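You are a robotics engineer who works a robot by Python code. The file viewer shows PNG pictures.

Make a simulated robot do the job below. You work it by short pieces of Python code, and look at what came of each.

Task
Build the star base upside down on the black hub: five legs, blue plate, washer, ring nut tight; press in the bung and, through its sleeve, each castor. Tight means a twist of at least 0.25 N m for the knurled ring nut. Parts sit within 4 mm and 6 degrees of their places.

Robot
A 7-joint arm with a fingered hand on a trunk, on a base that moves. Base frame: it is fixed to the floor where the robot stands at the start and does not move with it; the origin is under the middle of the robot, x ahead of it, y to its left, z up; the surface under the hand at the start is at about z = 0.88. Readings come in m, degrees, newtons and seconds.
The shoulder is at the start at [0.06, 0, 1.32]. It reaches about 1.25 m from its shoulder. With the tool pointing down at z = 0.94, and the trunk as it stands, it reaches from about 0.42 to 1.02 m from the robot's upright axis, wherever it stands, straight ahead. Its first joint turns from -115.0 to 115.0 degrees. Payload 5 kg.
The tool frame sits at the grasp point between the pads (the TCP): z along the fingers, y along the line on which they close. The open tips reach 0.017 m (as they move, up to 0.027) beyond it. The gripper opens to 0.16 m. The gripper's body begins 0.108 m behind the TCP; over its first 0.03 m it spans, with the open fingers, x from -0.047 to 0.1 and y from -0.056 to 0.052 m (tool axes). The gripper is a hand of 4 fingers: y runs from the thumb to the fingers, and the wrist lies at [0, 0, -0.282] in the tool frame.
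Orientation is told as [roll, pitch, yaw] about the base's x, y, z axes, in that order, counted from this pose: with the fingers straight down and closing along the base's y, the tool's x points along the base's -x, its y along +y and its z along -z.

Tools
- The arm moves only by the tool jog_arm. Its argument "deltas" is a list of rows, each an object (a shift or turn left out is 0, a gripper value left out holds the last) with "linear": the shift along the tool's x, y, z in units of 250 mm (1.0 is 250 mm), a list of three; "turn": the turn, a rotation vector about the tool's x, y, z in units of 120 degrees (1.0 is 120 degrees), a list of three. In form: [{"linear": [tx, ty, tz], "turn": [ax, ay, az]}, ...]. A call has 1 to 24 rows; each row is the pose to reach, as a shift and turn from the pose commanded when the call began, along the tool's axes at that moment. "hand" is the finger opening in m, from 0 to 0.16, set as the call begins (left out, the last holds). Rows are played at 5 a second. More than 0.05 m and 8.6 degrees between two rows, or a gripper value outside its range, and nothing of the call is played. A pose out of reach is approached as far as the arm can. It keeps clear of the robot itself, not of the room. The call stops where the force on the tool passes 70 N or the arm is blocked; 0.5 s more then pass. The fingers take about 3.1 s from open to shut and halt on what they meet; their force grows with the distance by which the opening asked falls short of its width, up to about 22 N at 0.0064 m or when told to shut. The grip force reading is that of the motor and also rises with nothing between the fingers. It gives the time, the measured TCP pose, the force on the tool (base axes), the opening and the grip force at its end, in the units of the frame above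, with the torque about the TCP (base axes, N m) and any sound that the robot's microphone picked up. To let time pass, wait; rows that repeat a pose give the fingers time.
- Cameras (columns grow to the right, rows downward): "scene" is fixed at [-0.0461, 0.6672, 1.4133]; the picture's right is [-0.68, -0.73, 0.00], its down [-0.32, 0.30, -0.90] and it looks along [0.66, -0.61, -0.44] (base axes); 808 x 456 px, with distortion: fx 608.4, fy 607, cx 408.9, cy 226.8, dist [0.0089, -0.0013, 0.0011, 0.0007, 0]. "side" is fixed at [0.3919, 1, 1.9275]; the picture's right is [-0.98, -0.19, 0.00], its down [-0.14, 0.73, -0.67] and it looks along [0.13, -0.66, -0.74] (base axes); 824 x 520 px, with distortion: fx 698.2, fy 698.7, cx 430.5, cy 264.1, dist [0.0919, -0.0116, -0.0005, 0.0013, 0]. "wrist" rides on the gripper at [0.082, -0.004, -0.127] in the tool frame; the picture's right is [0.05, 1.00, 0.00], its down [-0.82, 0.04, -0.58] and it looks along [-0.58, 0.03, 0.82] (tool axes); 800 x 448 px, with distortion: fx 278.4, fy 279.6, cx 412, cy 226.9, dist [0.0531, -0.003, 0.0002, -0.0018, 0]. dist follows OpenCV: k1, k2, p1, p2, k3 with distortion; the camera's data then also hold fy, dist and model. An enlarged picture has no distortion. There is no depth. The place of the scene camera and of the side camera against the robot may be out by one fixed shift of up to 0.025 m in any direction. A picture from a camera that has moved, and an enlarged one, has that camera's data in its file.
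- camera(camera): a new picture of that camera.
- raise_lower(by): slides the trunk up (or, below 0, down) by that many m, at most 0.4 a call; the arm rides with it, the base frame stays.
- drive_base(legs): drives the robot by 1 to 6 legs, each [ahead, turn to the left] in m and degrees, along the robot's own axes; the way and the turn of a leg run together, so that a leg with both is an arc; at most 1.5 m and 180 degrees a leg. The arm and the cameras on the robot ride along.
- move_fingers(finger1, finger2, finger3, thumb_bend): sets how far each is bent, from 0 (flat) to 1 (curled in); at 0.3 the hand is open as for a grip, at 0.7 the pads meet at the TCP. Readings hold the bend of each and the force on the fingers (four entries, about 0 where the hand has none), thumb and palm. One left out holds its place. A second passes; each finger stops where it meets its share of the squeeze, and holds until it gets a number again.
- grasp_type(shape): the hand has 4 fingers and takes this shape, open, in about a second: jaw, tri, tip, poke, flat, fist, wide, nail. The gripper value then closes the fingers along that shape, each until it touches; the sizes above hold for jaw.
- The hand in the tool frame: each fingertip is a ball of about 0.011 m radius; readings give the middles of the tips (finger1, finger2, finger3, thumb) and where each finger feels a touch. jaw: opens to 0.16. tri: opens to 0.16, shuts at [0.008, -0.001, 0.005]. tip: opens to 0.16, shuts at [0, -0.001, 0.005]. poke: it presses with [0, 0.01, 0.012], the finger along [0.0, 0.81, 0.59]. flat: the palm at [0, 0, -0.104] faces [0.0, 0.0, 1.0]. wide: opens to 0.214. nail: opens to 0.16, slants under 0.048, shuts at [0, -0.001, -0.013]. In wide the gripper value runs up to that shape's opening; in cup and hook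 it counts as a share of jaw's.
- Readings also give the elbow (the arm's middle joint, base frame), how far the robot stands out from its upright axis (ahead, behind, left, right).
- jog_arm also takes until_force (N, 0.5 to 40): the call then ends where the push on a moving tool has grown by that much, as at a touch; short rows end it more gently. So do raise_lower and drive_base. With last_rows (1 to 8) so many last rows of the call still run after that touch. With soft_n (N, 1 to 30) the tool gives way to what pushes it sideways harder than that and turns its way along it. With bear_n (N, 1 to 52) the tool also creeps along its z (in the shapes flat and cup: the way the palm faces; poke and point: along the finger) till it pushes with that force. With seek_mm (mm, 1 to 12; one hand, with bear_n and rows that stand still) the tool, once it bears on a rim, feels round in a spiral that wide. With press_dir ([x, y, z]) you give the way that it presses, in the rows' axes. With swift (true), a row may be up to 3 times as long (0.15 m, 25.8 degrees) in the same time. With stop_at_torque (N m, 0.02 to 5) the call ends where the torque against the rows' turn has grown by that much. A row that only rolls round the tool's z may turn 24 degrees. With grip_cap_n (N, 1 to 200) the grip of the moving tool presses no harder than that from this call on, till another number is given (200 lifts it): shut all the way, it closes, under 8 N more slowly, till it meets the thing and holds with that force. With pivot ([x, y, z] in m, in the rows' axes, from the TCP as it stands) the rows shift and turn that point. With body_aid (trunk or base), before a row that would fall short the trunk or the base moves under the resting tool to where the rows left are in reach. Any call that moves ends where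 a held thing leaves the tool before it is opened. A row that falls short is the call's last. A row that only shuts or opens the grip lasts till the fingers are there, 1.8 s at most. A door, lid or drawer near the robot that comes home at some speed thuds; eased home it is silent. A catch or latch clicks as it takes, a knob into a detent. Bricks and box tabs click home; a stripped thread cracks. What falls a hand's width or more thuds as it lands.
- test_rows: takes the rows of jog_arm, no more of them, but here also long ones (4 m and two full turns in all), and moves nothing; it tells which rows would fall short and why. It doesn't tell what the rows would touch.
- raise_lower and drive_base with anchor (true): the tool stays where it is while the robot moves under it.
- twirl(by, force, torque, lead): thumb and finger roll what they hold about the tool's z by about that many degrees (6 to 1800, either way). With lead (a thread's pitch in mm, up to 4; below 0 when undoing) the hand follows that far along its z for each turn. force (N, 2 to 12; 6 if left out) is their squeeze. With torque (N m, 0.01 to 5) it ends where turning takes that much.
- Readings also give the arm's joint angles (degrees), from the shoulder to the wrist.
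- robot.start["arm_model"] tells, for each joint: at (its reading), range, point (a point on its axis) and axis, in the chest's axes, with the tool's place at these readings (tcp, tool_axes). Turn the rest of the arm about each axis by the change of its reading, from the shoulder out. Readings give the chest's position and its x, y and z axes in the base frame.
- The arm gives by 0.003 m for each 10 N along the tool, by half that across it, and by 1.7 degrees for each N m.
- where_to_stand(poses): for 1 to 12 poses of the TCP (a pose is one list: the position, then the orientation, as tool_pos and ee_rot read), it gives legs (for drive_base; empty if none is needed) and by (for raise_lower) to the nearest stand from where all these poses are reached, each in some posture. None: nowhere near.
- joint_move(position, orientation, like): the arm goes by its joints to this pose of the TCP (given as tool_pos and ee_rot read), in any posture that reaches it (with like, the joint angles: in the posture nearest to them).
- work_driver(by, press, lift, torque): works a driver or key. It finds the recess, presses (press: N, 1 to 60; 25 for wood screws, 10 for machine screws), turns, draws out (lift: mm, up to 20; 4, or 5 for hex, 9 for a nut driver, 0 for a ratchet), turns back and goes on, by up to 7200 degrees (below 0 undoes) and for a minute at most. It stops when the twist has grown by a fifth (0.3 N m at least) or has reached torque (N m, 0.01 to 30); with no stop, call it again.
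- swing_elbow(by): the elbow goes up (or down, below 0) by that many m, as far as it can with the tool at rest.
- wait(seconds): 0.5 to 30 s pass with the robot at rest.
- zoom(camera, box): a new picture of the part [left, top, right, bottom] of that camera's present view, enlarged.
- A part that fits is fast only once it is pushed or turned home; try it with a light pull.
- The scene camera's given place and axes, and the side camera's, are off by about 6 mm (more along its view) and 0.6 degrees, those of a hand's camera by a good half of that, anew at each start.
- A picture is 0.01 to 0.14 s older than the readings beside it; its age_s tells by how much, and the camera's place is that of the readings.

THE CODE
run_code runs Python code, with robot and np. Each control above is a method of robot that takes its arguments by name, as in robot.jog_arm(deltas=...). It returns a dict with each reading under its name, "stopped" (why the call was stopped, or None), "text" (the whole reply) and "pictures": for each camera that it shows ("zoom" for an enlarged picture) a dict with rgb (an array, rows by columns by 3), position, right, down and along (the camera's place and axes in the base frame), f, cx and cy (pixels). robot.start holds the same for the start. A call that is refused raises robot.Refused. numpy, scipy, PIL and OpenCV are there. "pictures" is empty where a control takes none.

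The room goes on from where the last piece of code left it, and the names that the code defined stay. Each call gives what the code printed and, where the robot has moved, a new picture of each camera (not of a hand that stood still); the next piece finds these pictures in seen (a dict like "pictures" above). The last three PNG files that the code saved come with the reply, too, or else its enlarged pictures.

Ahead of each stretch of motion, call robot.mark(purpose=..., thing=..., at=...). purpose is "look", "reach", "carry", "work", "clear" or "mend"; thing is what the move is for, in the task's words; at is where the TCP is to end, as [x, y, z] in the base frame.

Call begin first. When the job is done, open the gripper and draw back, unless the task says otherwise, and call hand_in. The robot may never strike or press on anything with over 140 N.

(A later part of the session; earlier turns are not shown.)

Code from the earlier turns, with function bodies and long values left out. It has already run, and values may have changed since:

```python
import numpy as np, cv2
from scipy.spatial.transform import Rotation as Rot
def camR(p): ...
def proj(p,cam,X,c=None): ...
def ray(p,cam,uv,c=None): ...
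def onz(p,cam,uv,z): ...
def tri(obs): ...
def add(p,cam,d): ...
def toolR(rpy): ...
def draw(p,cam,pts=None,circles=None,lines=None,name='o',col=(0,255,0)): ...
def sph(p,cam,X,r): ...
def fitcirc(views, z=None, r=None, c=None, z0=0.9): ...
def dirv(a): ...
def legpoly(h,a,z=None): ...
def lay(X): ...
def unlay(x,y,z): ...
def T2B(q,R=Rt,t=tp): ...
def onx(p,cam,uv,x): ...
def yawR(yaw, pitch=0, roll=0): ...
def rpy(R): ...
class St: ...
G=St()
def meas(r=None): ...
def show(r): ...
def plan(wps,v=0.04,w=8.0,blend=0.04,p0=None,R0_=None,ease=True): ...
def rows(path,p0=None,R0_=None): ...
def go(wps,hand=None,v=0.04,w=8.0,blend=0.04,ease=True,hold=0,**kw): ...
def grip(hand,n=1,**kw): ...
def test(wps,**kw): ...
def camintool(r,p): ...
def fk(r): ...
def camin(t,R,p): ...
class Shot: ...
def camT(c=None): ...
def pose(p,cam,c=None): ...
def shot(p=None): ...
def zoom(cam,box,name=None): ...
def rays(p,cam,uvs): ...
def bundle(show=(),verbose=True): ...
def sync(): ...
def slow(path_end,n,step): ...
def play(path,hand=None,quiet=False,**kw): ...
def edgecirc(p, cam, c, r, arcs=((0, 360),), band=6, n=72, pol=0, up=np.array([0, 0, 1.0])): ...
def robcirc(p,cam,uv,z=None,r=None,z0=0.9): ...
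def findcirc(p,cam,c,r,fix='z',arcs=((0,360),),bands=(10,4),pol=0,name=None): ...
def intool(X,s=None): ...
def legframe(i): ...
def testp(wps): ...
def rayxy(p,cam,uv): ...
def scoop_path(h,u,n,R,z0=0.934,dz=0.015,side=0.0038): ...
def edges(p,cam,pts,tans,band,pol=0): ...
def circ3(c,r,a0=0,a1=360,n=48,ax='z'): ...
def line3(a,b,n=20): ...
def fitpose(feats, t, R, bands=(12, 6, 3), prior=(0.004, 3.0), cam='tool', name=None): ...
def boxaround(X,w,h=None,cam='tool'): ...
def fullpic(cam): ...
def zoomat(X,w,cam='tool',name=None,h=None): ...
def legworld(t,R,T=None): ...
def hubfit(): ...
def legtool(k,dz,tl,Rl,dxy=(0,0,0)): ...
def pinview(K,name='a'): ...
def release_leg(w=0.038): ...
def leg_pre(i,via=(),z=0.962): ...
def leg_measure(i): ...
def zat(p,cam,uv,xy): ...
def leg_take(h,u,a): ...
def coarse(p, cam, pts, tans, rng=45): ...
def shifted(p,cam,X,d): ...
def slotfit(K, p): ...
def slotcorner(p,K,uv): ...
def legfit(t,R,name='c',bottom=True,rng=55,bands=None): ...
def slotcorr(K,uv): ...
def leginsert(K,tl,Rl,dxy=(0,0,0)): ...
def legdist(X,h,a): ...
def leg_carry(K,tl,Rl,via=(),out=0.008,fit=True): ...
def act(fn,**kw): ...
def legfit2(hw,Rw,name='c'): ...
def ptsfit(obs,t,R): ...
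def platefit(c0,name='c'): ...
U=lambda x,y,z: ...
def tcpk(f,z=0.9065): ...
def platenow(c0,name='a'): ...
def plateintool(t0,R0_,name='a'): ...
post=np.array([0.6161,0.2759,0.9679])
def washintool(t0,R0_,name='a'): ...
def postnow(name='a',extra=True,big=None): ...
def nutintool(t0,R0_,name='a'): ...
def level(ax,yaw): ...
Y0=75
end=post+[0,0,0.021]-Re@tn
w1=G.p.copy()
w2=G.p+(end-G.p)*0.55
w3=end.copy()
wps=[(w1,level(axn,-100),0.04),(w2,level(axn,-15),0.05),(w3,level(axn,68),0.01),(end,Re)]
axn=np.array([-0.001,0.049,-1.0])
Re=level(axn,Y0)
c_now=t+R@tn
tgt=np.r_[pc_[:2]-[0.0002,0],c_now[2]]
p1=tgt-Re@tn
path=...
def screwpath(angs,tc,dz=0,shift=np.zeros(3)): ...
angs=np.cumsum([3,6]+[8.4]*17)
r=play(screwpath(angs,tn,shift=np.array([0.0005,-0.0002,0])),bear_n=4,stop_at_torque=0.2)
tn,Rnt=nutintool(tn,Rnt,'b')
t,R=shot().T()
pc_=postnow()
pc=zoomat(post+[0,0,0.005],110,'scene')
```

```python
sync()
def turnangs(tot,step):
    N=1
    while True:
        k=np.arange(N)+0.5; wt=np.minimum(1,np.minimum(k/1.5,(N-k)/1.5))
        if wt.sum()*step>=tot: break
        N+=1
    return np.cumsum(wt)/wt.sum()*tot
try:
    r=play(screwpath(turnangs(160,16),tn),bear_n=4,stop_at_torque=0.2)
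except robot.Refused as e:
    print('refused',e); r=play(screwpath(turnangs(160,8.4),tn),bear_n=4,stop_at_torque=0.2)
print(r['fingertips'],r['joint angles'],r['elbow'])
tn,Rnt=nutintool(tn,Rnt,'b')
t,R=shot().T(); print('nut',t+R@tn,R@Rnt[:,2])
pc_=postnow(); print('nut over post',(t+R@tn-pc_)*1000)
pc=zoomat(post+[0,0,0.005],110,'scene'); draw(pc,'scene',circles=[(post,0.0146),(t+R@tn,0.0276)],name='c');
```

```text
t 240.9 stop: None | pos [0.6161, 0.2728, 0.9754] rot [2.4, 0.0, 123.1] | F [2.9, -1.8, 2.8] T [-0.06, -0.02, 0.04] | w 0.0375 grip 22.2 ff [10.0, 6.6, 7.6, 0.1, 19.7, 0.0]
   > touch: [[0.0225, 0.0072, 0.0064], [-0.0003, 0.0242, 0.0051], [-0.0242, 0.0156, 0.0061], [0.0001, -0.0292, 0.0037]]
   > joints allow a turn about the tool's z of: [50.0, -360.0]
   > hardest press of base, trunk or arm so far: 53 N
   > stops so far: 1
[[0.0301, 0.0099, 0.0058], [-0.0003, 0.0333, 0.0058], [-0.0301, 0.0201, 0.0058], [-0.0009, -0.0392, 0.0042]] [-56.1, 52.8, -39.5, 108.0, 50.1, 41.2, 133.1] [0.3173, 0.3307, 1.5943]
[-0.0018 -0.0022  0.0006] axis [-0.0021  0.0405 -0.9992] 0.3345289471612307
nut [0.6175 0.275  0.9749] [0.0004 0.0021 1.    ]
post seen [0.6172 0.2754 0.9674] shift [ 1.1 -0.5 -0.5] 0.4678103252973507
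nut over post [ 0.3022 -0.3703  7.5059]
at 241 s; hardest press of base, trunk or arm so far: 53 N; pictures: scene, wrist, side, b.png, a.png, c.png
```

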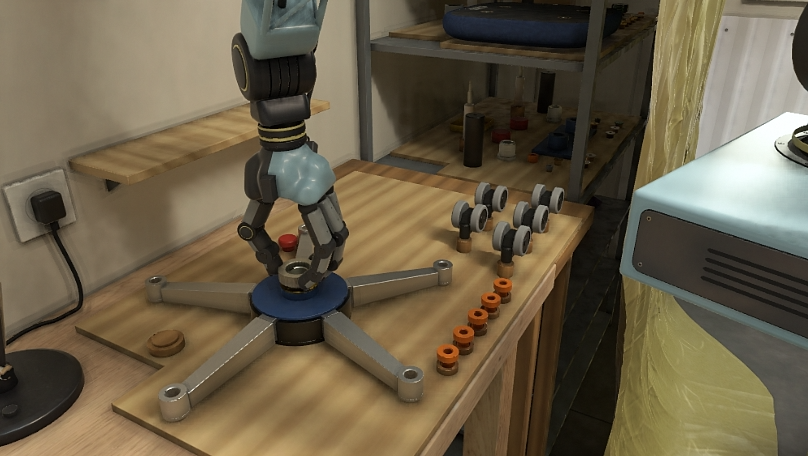

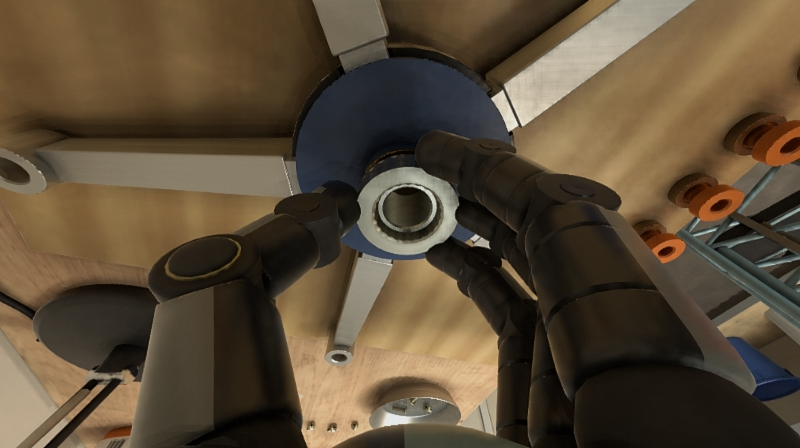

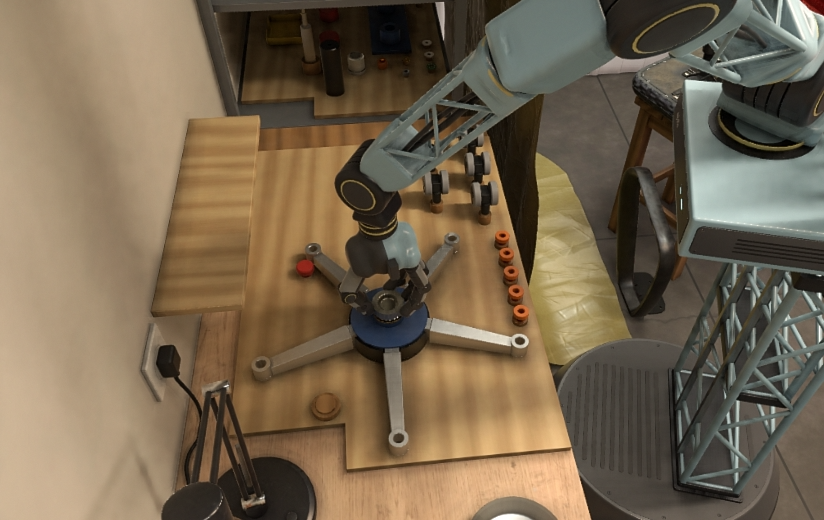

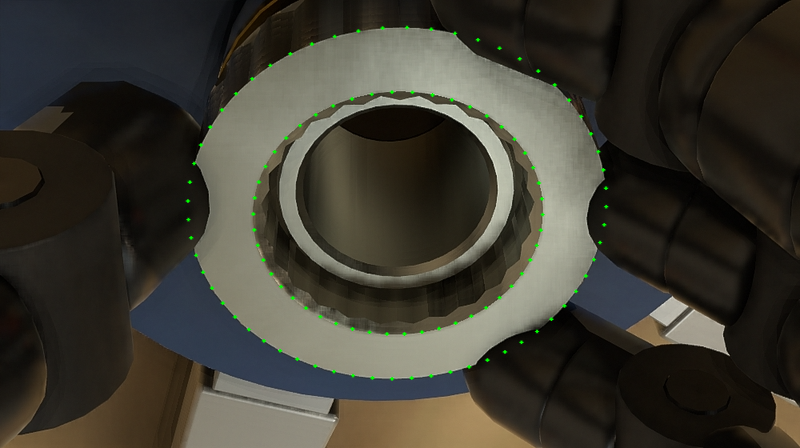

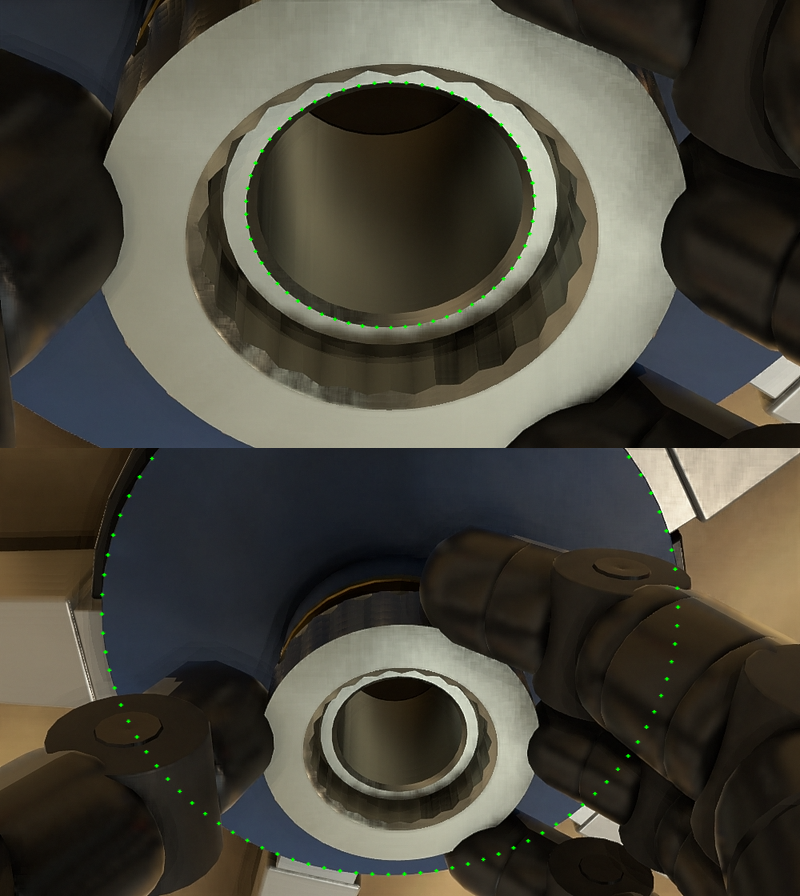

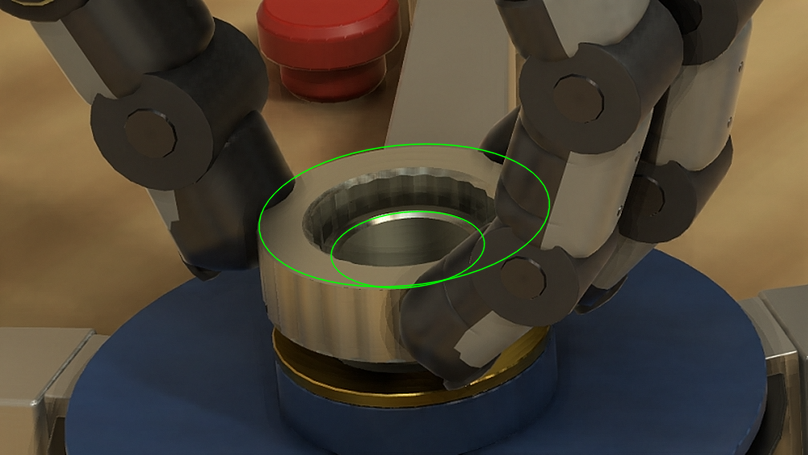

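```python
TC=np.array([0,-0.003,-0.002]); PC=np.array([0.6168,0.2756])
def yawof(R): return rpy(R)[2]
def windback(ntop,tot,hand=0.064):
    sync(); p0=G.p.copy(); R0_=G.R.copy(); y0=yawof(R0_); Q0=yawR(y0).T@R0_; rv=Rot.from_matrix(Q0).as_rotvec()
    c0=p0+R0_@TC; c1=np.r_[PC,ntop]; A=turnangs(tot,21); path=[(p0,R0_)]
    for a in A:
        f=a/tot; Rk_=yawR(y0+a)@Rot.from_rotvec(rv*(1-f)).as_matrix(); path.append((c0+(c1-c0)*f-Rk_@TC,Rk_))
    return play(path,hand=hand)
def nutstate():
    global tn,Rnt
    t,R=shot().T(); tn,Rnt=nutintool(intool(np.r_[PC,NT]),R.T,'b')
    c=postnow(); d=(t+R@tn-c)*1000; print('nut over post',d); return 0.9679+d[2]/1000
NT=0.9754
r=windback(NT,312); print(r['joint angles'],r['elbow'])
NT=nutstate()
```

```text
t 246.5 stop: None | pos [0.6123, 0.2775, 0.9732] rot [0.1, -0.2, 75.2] | F [-0.2, -0.6, 0.3] T [0.01, 0.0, 0.0] | w 0.0653 grip 0.2 ff [0.0, 0.1, 0.0, 0.0, 0.0, 0.0]
   > joints allow a turn about the tool's z of: [360.0, -90.0]
   > hardest press of base, trunk or arm so far: 53 N
   > stops so far: 1
[-0.5, 49.9, 33.7, 110.1, -47.6, 34.8, -99.6] [0.4646, 0.027, 1.6164]
[ 0.0011 -0.0047 -0.0034] axis [-0.0032  0.0017 -1.    ] 0.24194152717148312
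post seen [0.6172 0.2752 0.9687] shift [ 1.1 -0.7  0.8] 0.4792129921205632
nut over post [-0.0909 -0.382   7.3501]
at 246 s; hardest press of base, trunk or arm so far: 53 N; pictures: scene, wrist, side, b.png, a.png
```

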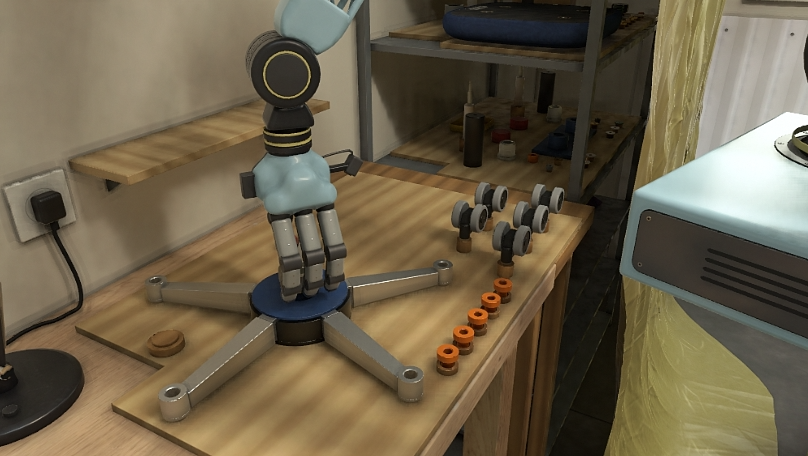

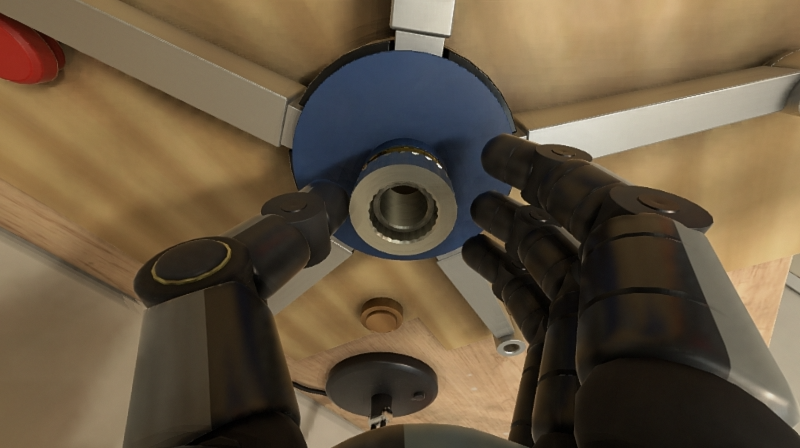

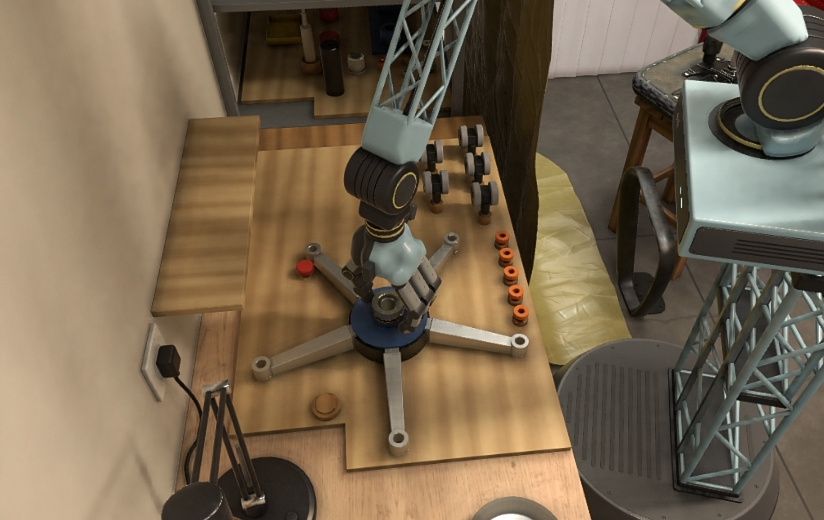

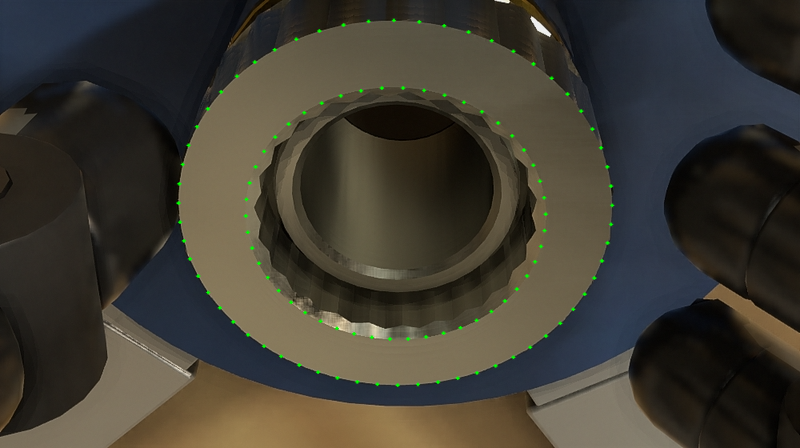

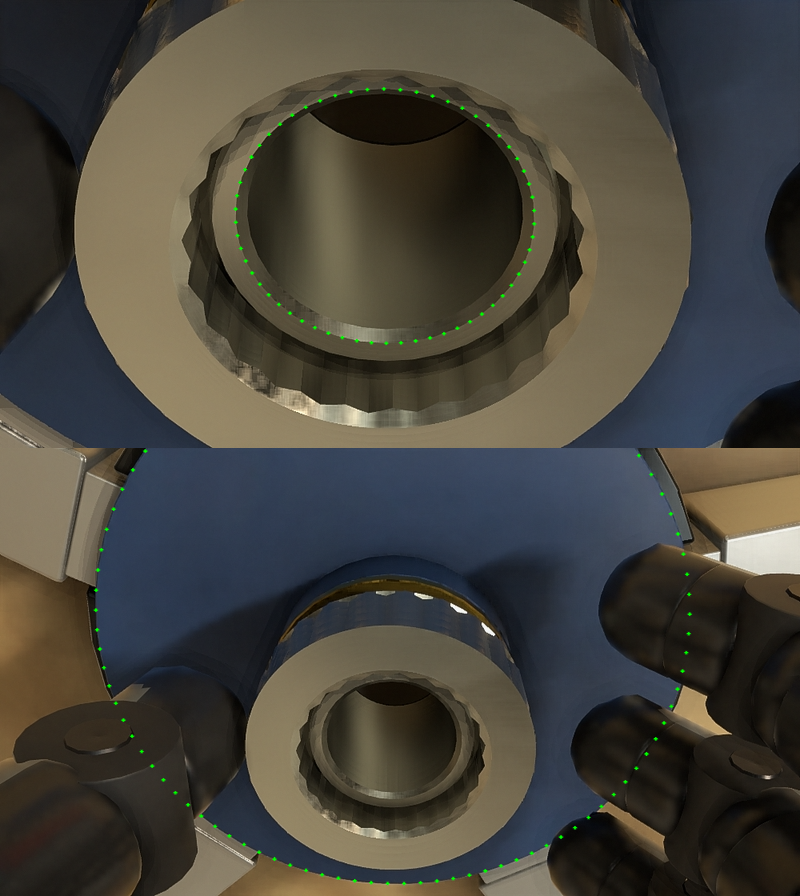

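```python
def regrip(n=7):
    global tn,Rnt
    sync(); d=G.R@np.r_[(tn-TC)[:2],0]
    r=play([(G.p+d,G.R)]*n,hand=0.0); print(r['fingertips'])
    tn,Rnt=nutintool(np.r_[TC[:2],tn[2]],Rnt,'b'); return r
def stroke(tot=312,step=20,tq=0.15):
    sync(); r=play(screwpath(turnangs(tot,step),tn,dz=0.002),bear_n=3,stop_at_torque=tq); print(r['fingertips'],r['joint angles'],r['elbow']); return r
r=regrip()
r=stroke()
NT=NT-0.0022; NT=nutstate()
pc=zoomat(post+[0,0,0.0],110,'scene','c')
```

```text
t 248.4 stop: None | pos [0.6126, 0.2751, 0.9719] rot [0.1, -0.2, 75.2] | F [1.4, -0.6, 0.2] T [0.01, 0.01, 0.03] | w 0.0441 grip 0.0 ff [0.0, 0.0, 0.4, 0.0, 0.5, 0.0]
   > mean force: [0.6, -0.28, 0.26]
   > touch: [-, -, [-0.0238, 0.0142, 0.006], [-0.0023, -0.0296, 0.0045]]
   > joints allow a turn about the tool's z of: [360.0, -90.0]
   > hardest press of base, trunk or arm so far: 53 N
   > stops so far: 1
[[0.0287, 0.0179, 0.0058], [-0.0008, 0.0366, 0.0066], [-0.0301, 0.0218, 0.0053], [0.0003, -0.0422, 0.0041]]
[-0.0009 -0.0027 -0.0031] axis [-0.0037  0.0013 -1.    ] 0.2585682890089682
t 254.1 stop: None | pos [0.6159, 0.273, 0.9688] rot [-0.4, 0.0, 122.9] | F [0.6, 1.9, 2.1] T [-0.06, 0.05, 0.02] | w 0.0382 grip 22.1 ff [9.2, 6.9, 9.6, 0.1, 20.9, 0.0]
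   > touch: [[0.0241, 0.0079, 0.0061], [0.0003, 0.025, 0.0059], [-0.0228, 0.015, 0.0061], [-0.0015, -0.03, 0.0044]]
   > joints allow a turn about the tool's z of: [50.0, -360.0]
   > hardest press of base, trunk or arm so far: 53 N
   > stops so far: 1
[[0.0302, 0.0133, 0.0056], [0.0001, 0.0336, 0.0057], [-0.0293, 0.0177, 0.0062], [0.0003, -0.0393, 0.0039]] [-53.9, 51.1, -35.8, 110.1, 51.1, 35.7, 131.7] [0.3217, 0.3173, 1.608]
[-0.001  -0.0026 -0.0042] axis [ 0.002  -0.0077 -1.    ] 0.25068425517073534
post seen [0.6176 0.2752 0.9677] shift [ 1.5 -0.7 -0.2] 0.38805744883816595
nut over post [ 0.2523 -0.4105  5.3191]
at 254 s; hardest press of base, trunk or arm so far: 53 N; pictures: scene, wrist, side, b.png, a.png, c.png
```

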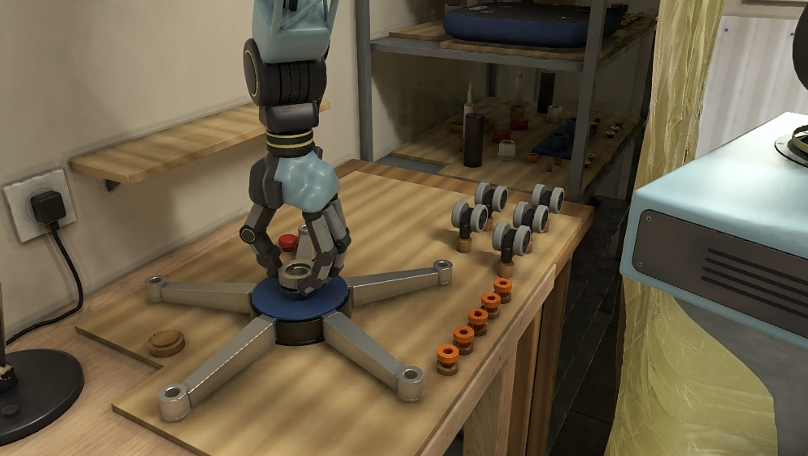

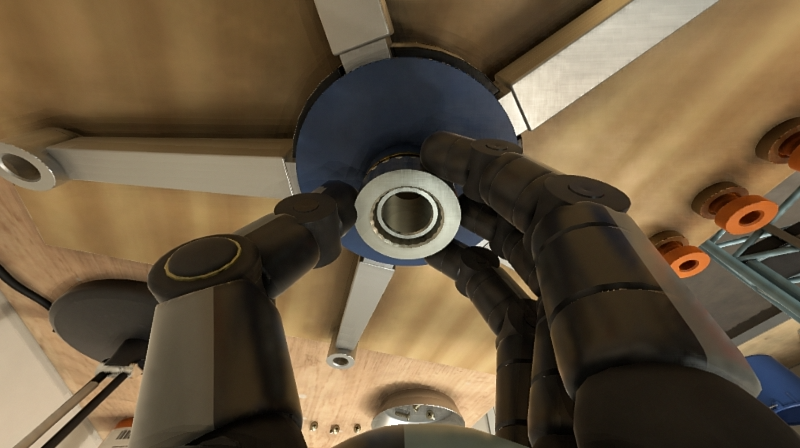

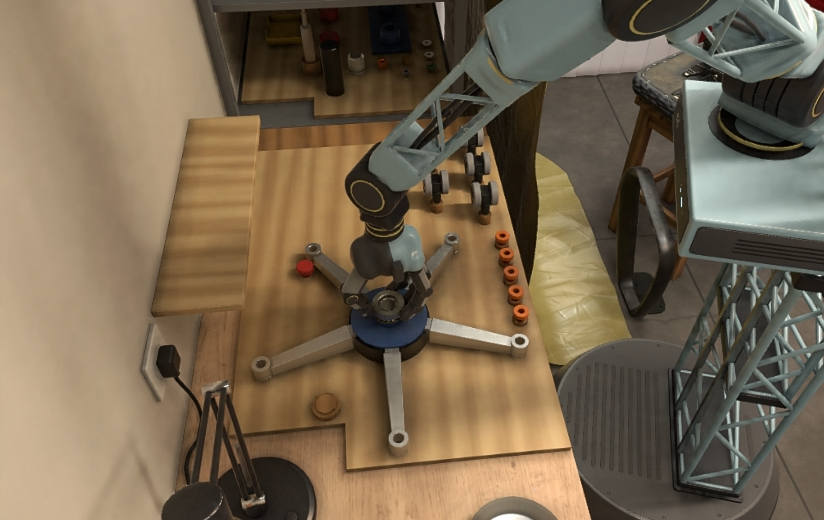

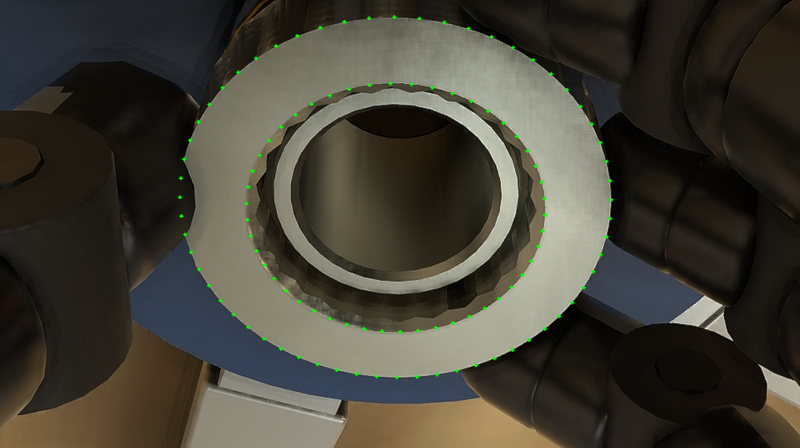

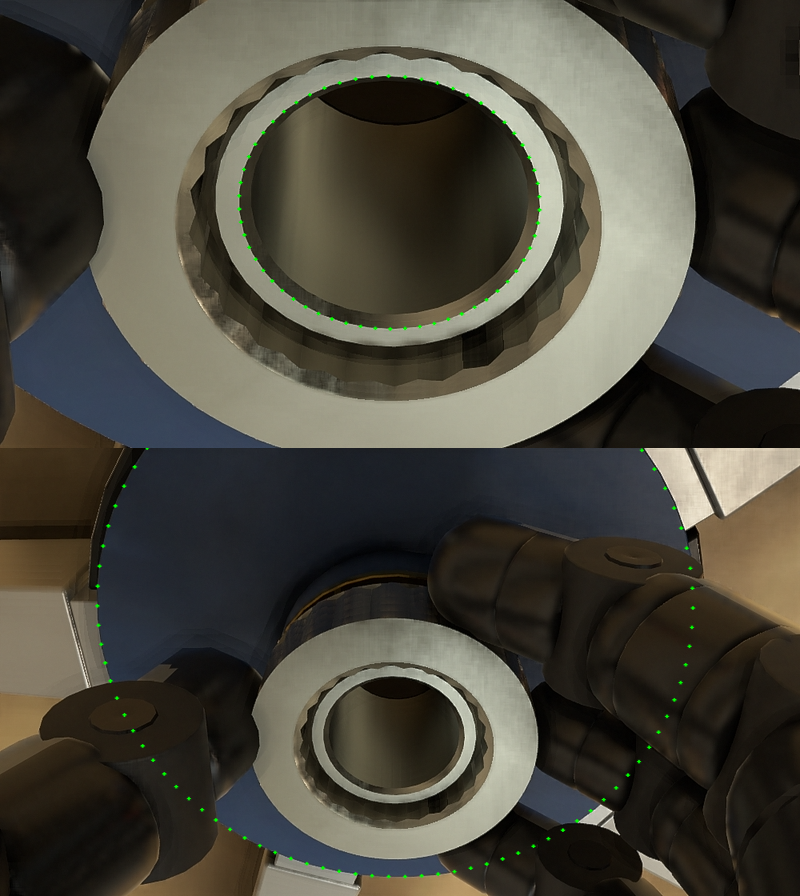

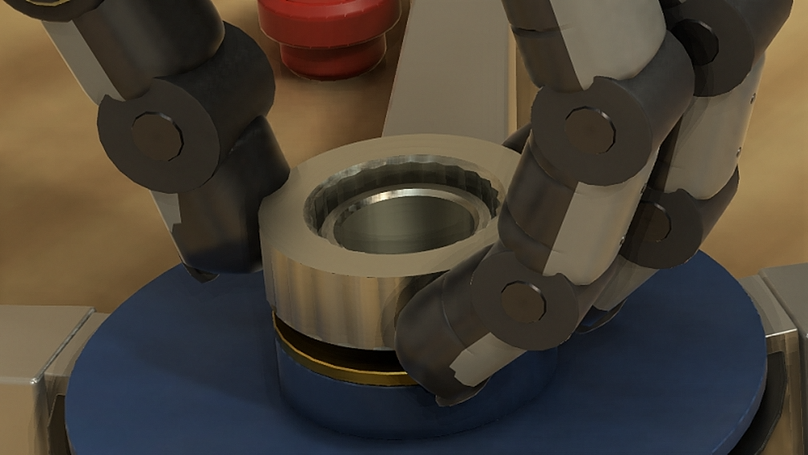

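```python
TC=np.array([0,-0.003,0.0]); PC=np.array([0.6171,0.2752])
for k in range(2):
    r=windback(NT,312); NT=nutstate()
    r=regrip()
    r=stroke()
    NT=NT-0.0022; NT=nutstate()
    if r['stopped']: break
pc=zoomat(post+[0,0,-0.005],110,'scene','c')
```

```text
t 259.2 stop: None | pos [0.6135, 0.2777, 0.9716] rot [-0.2, -0.3, 75.5] | F [0.6, 0.1, 0.3] T [0.0, 0.01, 0.01] | w 0.0652 grip 0.0 ff [0.1, 0.1, 0.0, 0.0, 0.1, 0.1]
   > joints allow a turn about the tool's z of: [360.0, -90.0]
   > hardest press of base, trunk or arm so far: 53 N
   > stops so far: 1
[ 0.0002 -0.0042 -0.0016] axis [-0.0028 -0.003  -1.    ] 0.2344245675272022
post seen [0.617  0.2756 0.9681] shift [ 0.9 -0.3  0.2] 0.5603096573984492
nut over post [-0.0716 -0.3162  5.1071]
t 261.1 stop: None | pos [0.613, 0.2766, 0.971] rot [-0.2, -0.2, 75.3] | F [0.1, -1.5, 0.2] T [0.01, 0.01, 0.01] | w 0.0477 grip 0.1 ff [0.1, 0.1, 0.0, 0.1, 0.3, 0.1]
   > mean force: [0.35, 0.21, 0.09]
   > joints allow a turn about the tool's z of: [360.0, -90.0]
   > hardest press of base, trunk or arm so far: 53 N
   > stops so far: 1
[[0.0299, 0.0236, 0.006], [-0.0003, 0.0358, 0.0067], [-0.0301, 0.0221, 0.0064], [-0.0001, -0.0434, 0.0044]]
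[-0.0002 -0.0033 -0.0016] axis [-0.0049 -0.0037 -1.    ] 0.25271836230700345
t 266.8 stop: None | pos [0.6148, 0.2728, 0.9655] rot [-0.2, 0.0, 122.9] | F [0.6, 0.4, 2.7] T [-0.01, 0.05, 0.03] | w 0.0388 grip 21.9 ff [7.8, 7.9, 8.8, 0.0, 21.6, 0.0]
   > touch: [[0.0232, 0.0102, 0.0054], [-0.0015, 0.0238, 0.0061], [-0.0238, 0.012, 0.0052], [0.0015, -0.0302, 0.0047]]
   > joints allow a turn about the tool's z of: [50.0, -360.0]
   > hardest press of base, trunk or arm so far: 53 N
   > stops so far: 1
[[0.0304, 0.0132, 0.0051], [-0.0008, 0.032, 0.0063], [-0.0308, 0.016, 0.0057], [0.0004, -0.0399, 0.0037]] [-53.4, 51.1, -35.1, 110.0, 50.7, 35.5, 131.9] [0.3254, 0.3138, 1.6057]
[-0.0003 -0.0031 -0.0049] axis [-0.0003 -0.0056 -1.    ] 0.2495742574172136
post seen [0.6169 0.276  0.9673] shift [ 0.8  0.1 -0.6] 0.31920703568621245
nut over post [ 0.3028 -0.4462  3.4245]
t 272.0 stop: None | pos [0.6142, 0.2783, 0.9699] rot [0.0, -0.2, 75.3] | F [0.5, -0.6, 0.1] T [-0.02, 0.01, 0.01] | w 0.0649 grip 0.0 ff [0.0, 0.0, 0.0, 0.0, 0.0, 0.0]
   > joints allow a turn about the tool's z of: [360.0, -90.0]
   > hardest press of base, trunk or arm so far: 53 N
   > stops so far: 1
[ 0.0009 -0.0034 -0.0007] axis [-0.0055 -0.0007 -1.    ] 0.25737726693371815
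post seen [0.617  0.2758 0.9682] shift [ 0.9 -0.1  0.3] 0.4465501133383836
nut over post [-0.0521 -0.3584  3.1887]
t 274.5 stop: None | pos [0.6145, 0.2761, 0.969] rot [0.0, -0.2, 75.0] | F [0.8, 0.7, 0.4] T [0.04, 0.03, -0.05] | w 0.0383 grip 22.1 ff [6.4, 5.9, 6.5, 0.1, 18.9, 0.0]
   > mean force: [0.12, -0.03, 0.23]
   > touch: [[0.0236, 0.0102, 0.0057], [0.0006, 0.0253, 0.0065], [-0.0233, 0.0152, 0.0059], [-0.0014, -0.0291, 0.0047]]
   > joints allow a turn about the tool's z of: [360.0, -90.0]
   > hardest press of base, trunk or arm so far: 53 N
   > stops so far: 1
[[0.03, 0.014, 0.0062], [0.0001, 0.0334, 0.0063], [-0.0299, 0.0183, 0.0059], [-0.0003, -0.0381, 0.0036]]
[-0.0003 -0.0023 -0.0016] axis [-0.0064  0.0007 -1.    ] 0.25390737660654084
t 280.3 stop: None | pos [0.6145, 0.2737, 0.9675] rot [-0.4, -0.1, 122.7] | F [1.9, 0.8, 2.9] T [-0.02, 0.02, 0.04] | w 0.0379 grip 22.0 ff [9.5, 7.2, 8.5, 0.0, 21.0, 0.0]
   > touch: [[0.0242, 0.0091, 0.0061], [0.0013, 0.0243, 0.0064], [-0.0229, 0.014, 0.0068], [-0.0006, -0.0286, 0.0045]]
   > joints allow a turn about the tool's z of: [50.0, -360.0]
   > hardest press of base, trunk or arm so far: 53 N
   > stops so far: 1
[[0.03, 0.014, 0.0062], [0.0001, 0.0334, 0.0063], [-0.0296, 0.0173, 0.0054], [-0.0003, -0.0381, 0.0036]] [-53.3, 50.9, -34.9, 110.1, 50.5, 35.3, 132.2] [0.3242, 0.312, 1.6075]
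[-0.0003 -0.0027 -0.0019] axis [-0.0003 -0.0078 -1.    ] 0.23626920340276314
post seen [0.617  0.2755 0.9686] shift [ 0.9 -0.4  0.7] 0.7235530368586649
nut over post [ 0.1415 -0.2181  0.8149]
at 280 s; hardest press of base, trunk or arm so far: 53 N; pictures: scene, wrist, side, b.png, a.png, c.png
```

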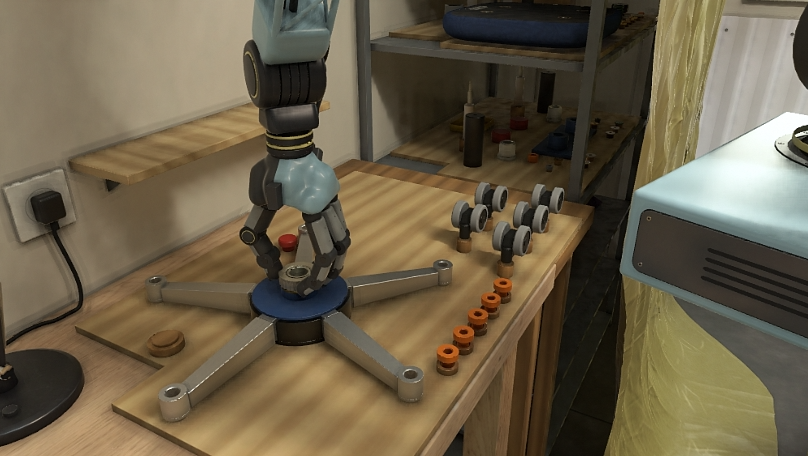

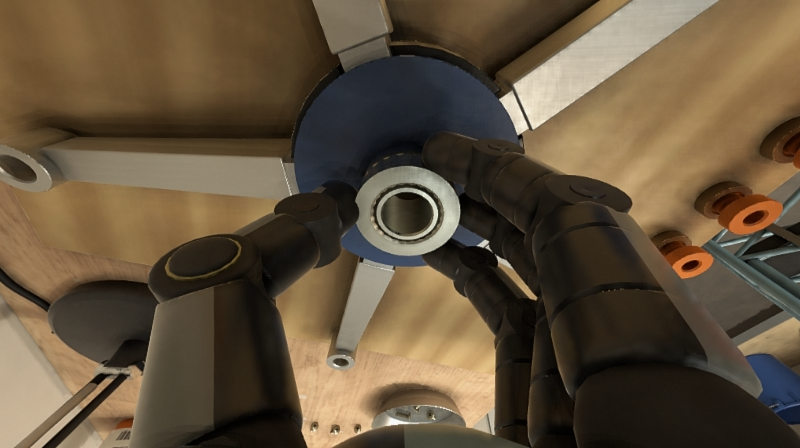

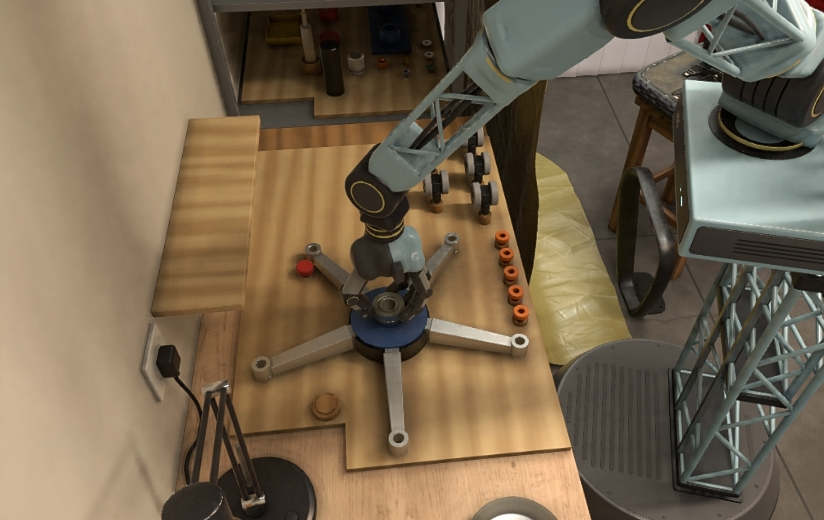

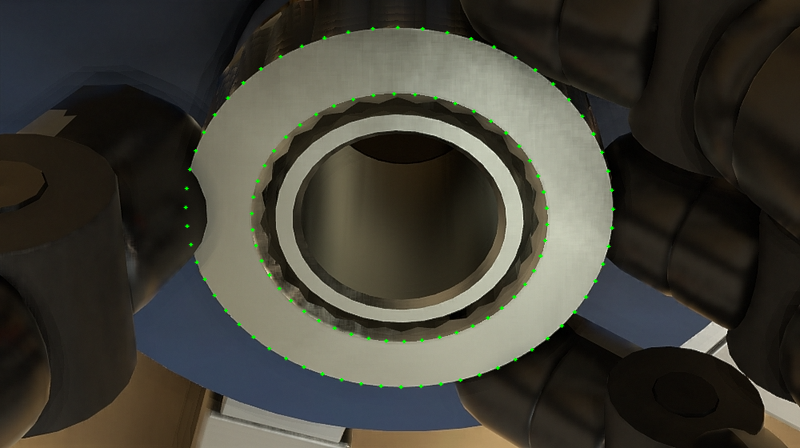

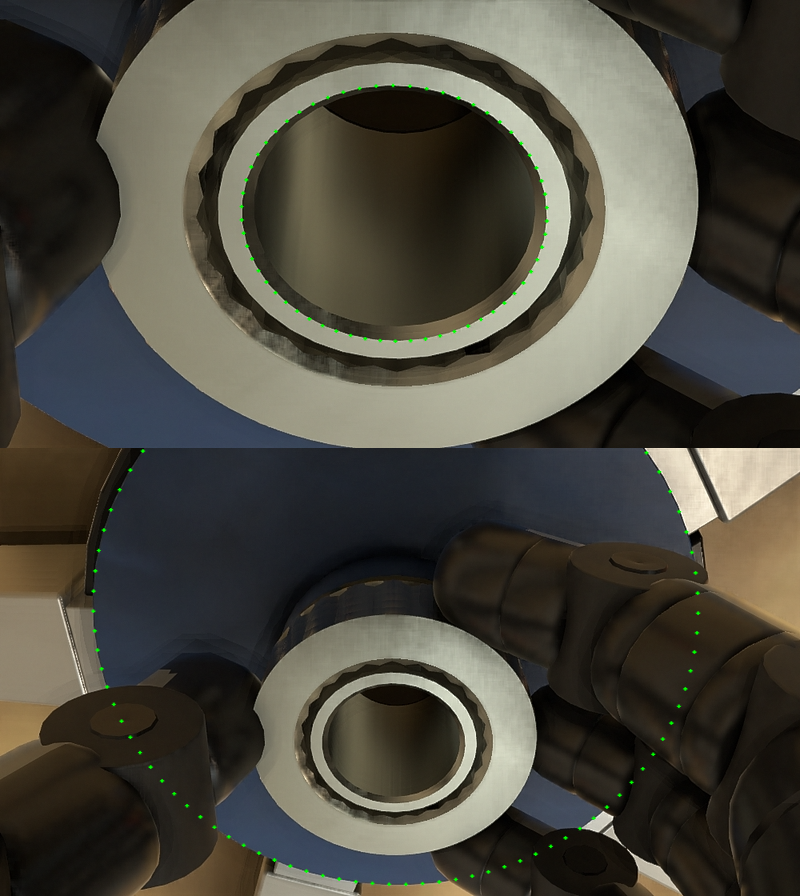

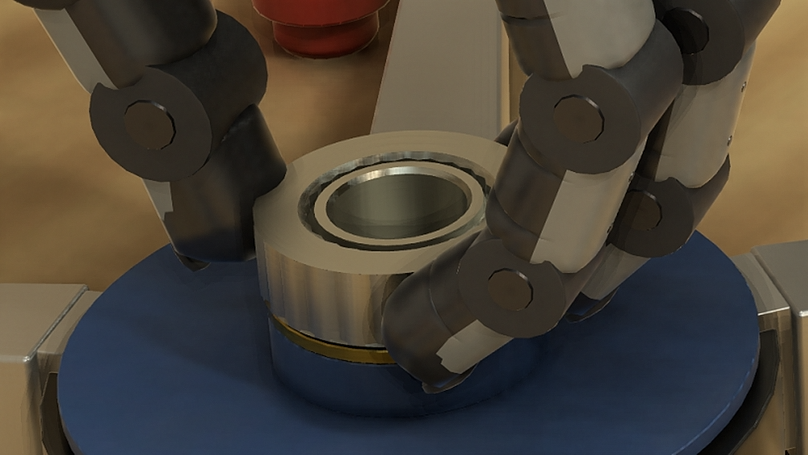

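```python
r=windback(NT,312); NT=nutstate()
r=regrip(9)
sync()
A=np.cumsum([5,11,16,16,16,14,12]+[10]*17)
r=play(screwpath(A,tn,dz=0.0024),bear_n=3,stop_at_torque=0.10); print(r['fingertips'],r['joint angles'],r['elbow'])
NT=NT-0.0015; NT=nutstate()
pc=zoomat(post+[0,0,-0.005],110,'scene','c')
```

```text
t 285.4 stop: None | pos [0.6147, 0.2766, 0.9676] rot [-0.2, -0.2, 75.3] | F [-0.6, 0.4, -0.2] T [0.01, 0.02, 0.02] | w 0.0644 grip 0.1 ff [0.0, 0.0, 0.0, 0.1, 0.0, 0.0]
   > joints allow a turn about the tool's z of: [360.0, -90.0]
   > hardest press of base, trunk or arm so far: 53 N
   > stops so far: 1
[-0.0003 -0.0026 -0.0011] axis [-0.0029 -0.0006 -1.    ] 0.23612720222687167
post seen [0.617  0.2759 0.9676] shift [ 0.9  0.  -0.3] 0.45781876279415534
nut over post [-0.0524 -0.354   0.9938]
t 288.3 stop: None | pos [0.6136, 0.2775, 0.9666] rot [0.0, -0.1, 75.2] | F [0.9, 0.1, -0.5] T [-0.02, 0.07, 0.04] | w 0.0393 grip 15.3 ff [6.2, 5.4, 4.9, 0.0, 16.9, 0.0]
   > mean force: [-0.35, -0.22, 0.33]
   > touch: [[0.0237, 0.0116, 0.0076], [-0.0012, 0.0255, 0.0052], [-0.0242, 0.0105, 0.0054], [-0.0003, -0.0314, 0.0046]]
   > joints allow a turn about the tool's z of: [360.0, -90.0]
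   > hardest press of base, trunk or arm so far: 53 N
   > stops so far: 1
[[0.0304, 0.0164, 0.0062], [-0.0009, 0.0328, 0.0063], [-0.0295, 0.0158, 0.0058], [-0.0001, -0.0412, 0.0048]]
[ 0.0005 -0.0035 -0.002 ] axis [-0.003   0.0008 -1.    ] 0.2433131282828931
t 294.2 stop: stopped in row 24: the torque grew by the amount asked; the commanded pose is now the measured one | pos [0.6162, 0.2733, 0.9641] rot [-0.3, 0.2, 175.6] | F [0.4, 0.3, 1.5] T [-0.1, -0.02, 0.04] | w 0.0394 grip 21.7 ff [9.6, 7.3, 8.3, 0.0, 21.6, 0.0]
   > touch: [[0.0243, 0.0112, 0.006], [-0.0009, 0.0248, 0.0067], [-0.0244, 0.0095, 0.0054], [-0.0006, -0.0324, 0.0035]]
   > joints allow a turn about the tool's z of: [100.0, -350.0]
   > hardest press of base, trunk or arm so far: 53 N
   > stops so far: 1
   > stopped in row 24: the torque grew by the amount asked; the commanded pose is now the measured one
[[0.0292, 0.0153, 0.0057], [-0.0004, 0.0322, 0.0052], [-0.0306, 0.0149, 0.0064], [-0.0001, -0.0412, 0.0048]] [-44.3, 47.5, -23.3, 109.9, 36.3, 29.7, 90.1] [0.3551, 0.2634, 1.6291]
[ 0.0004 -0.004  -0.0024] axis [ 0.0029 -0.0037 -1.    ] 0.23002516982330434
post seen [0.6168 0.2764 0.9678] shift [ 0.7  0.5 -0.1] 0.41942665995640216
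nut over post [ 0.5864 -0.01   -0.4164]
at 294 s; hardest press of base, trunk or arm so far: 53 N; pictures: scene, wrist, side, b.png, a.png, c.png
```

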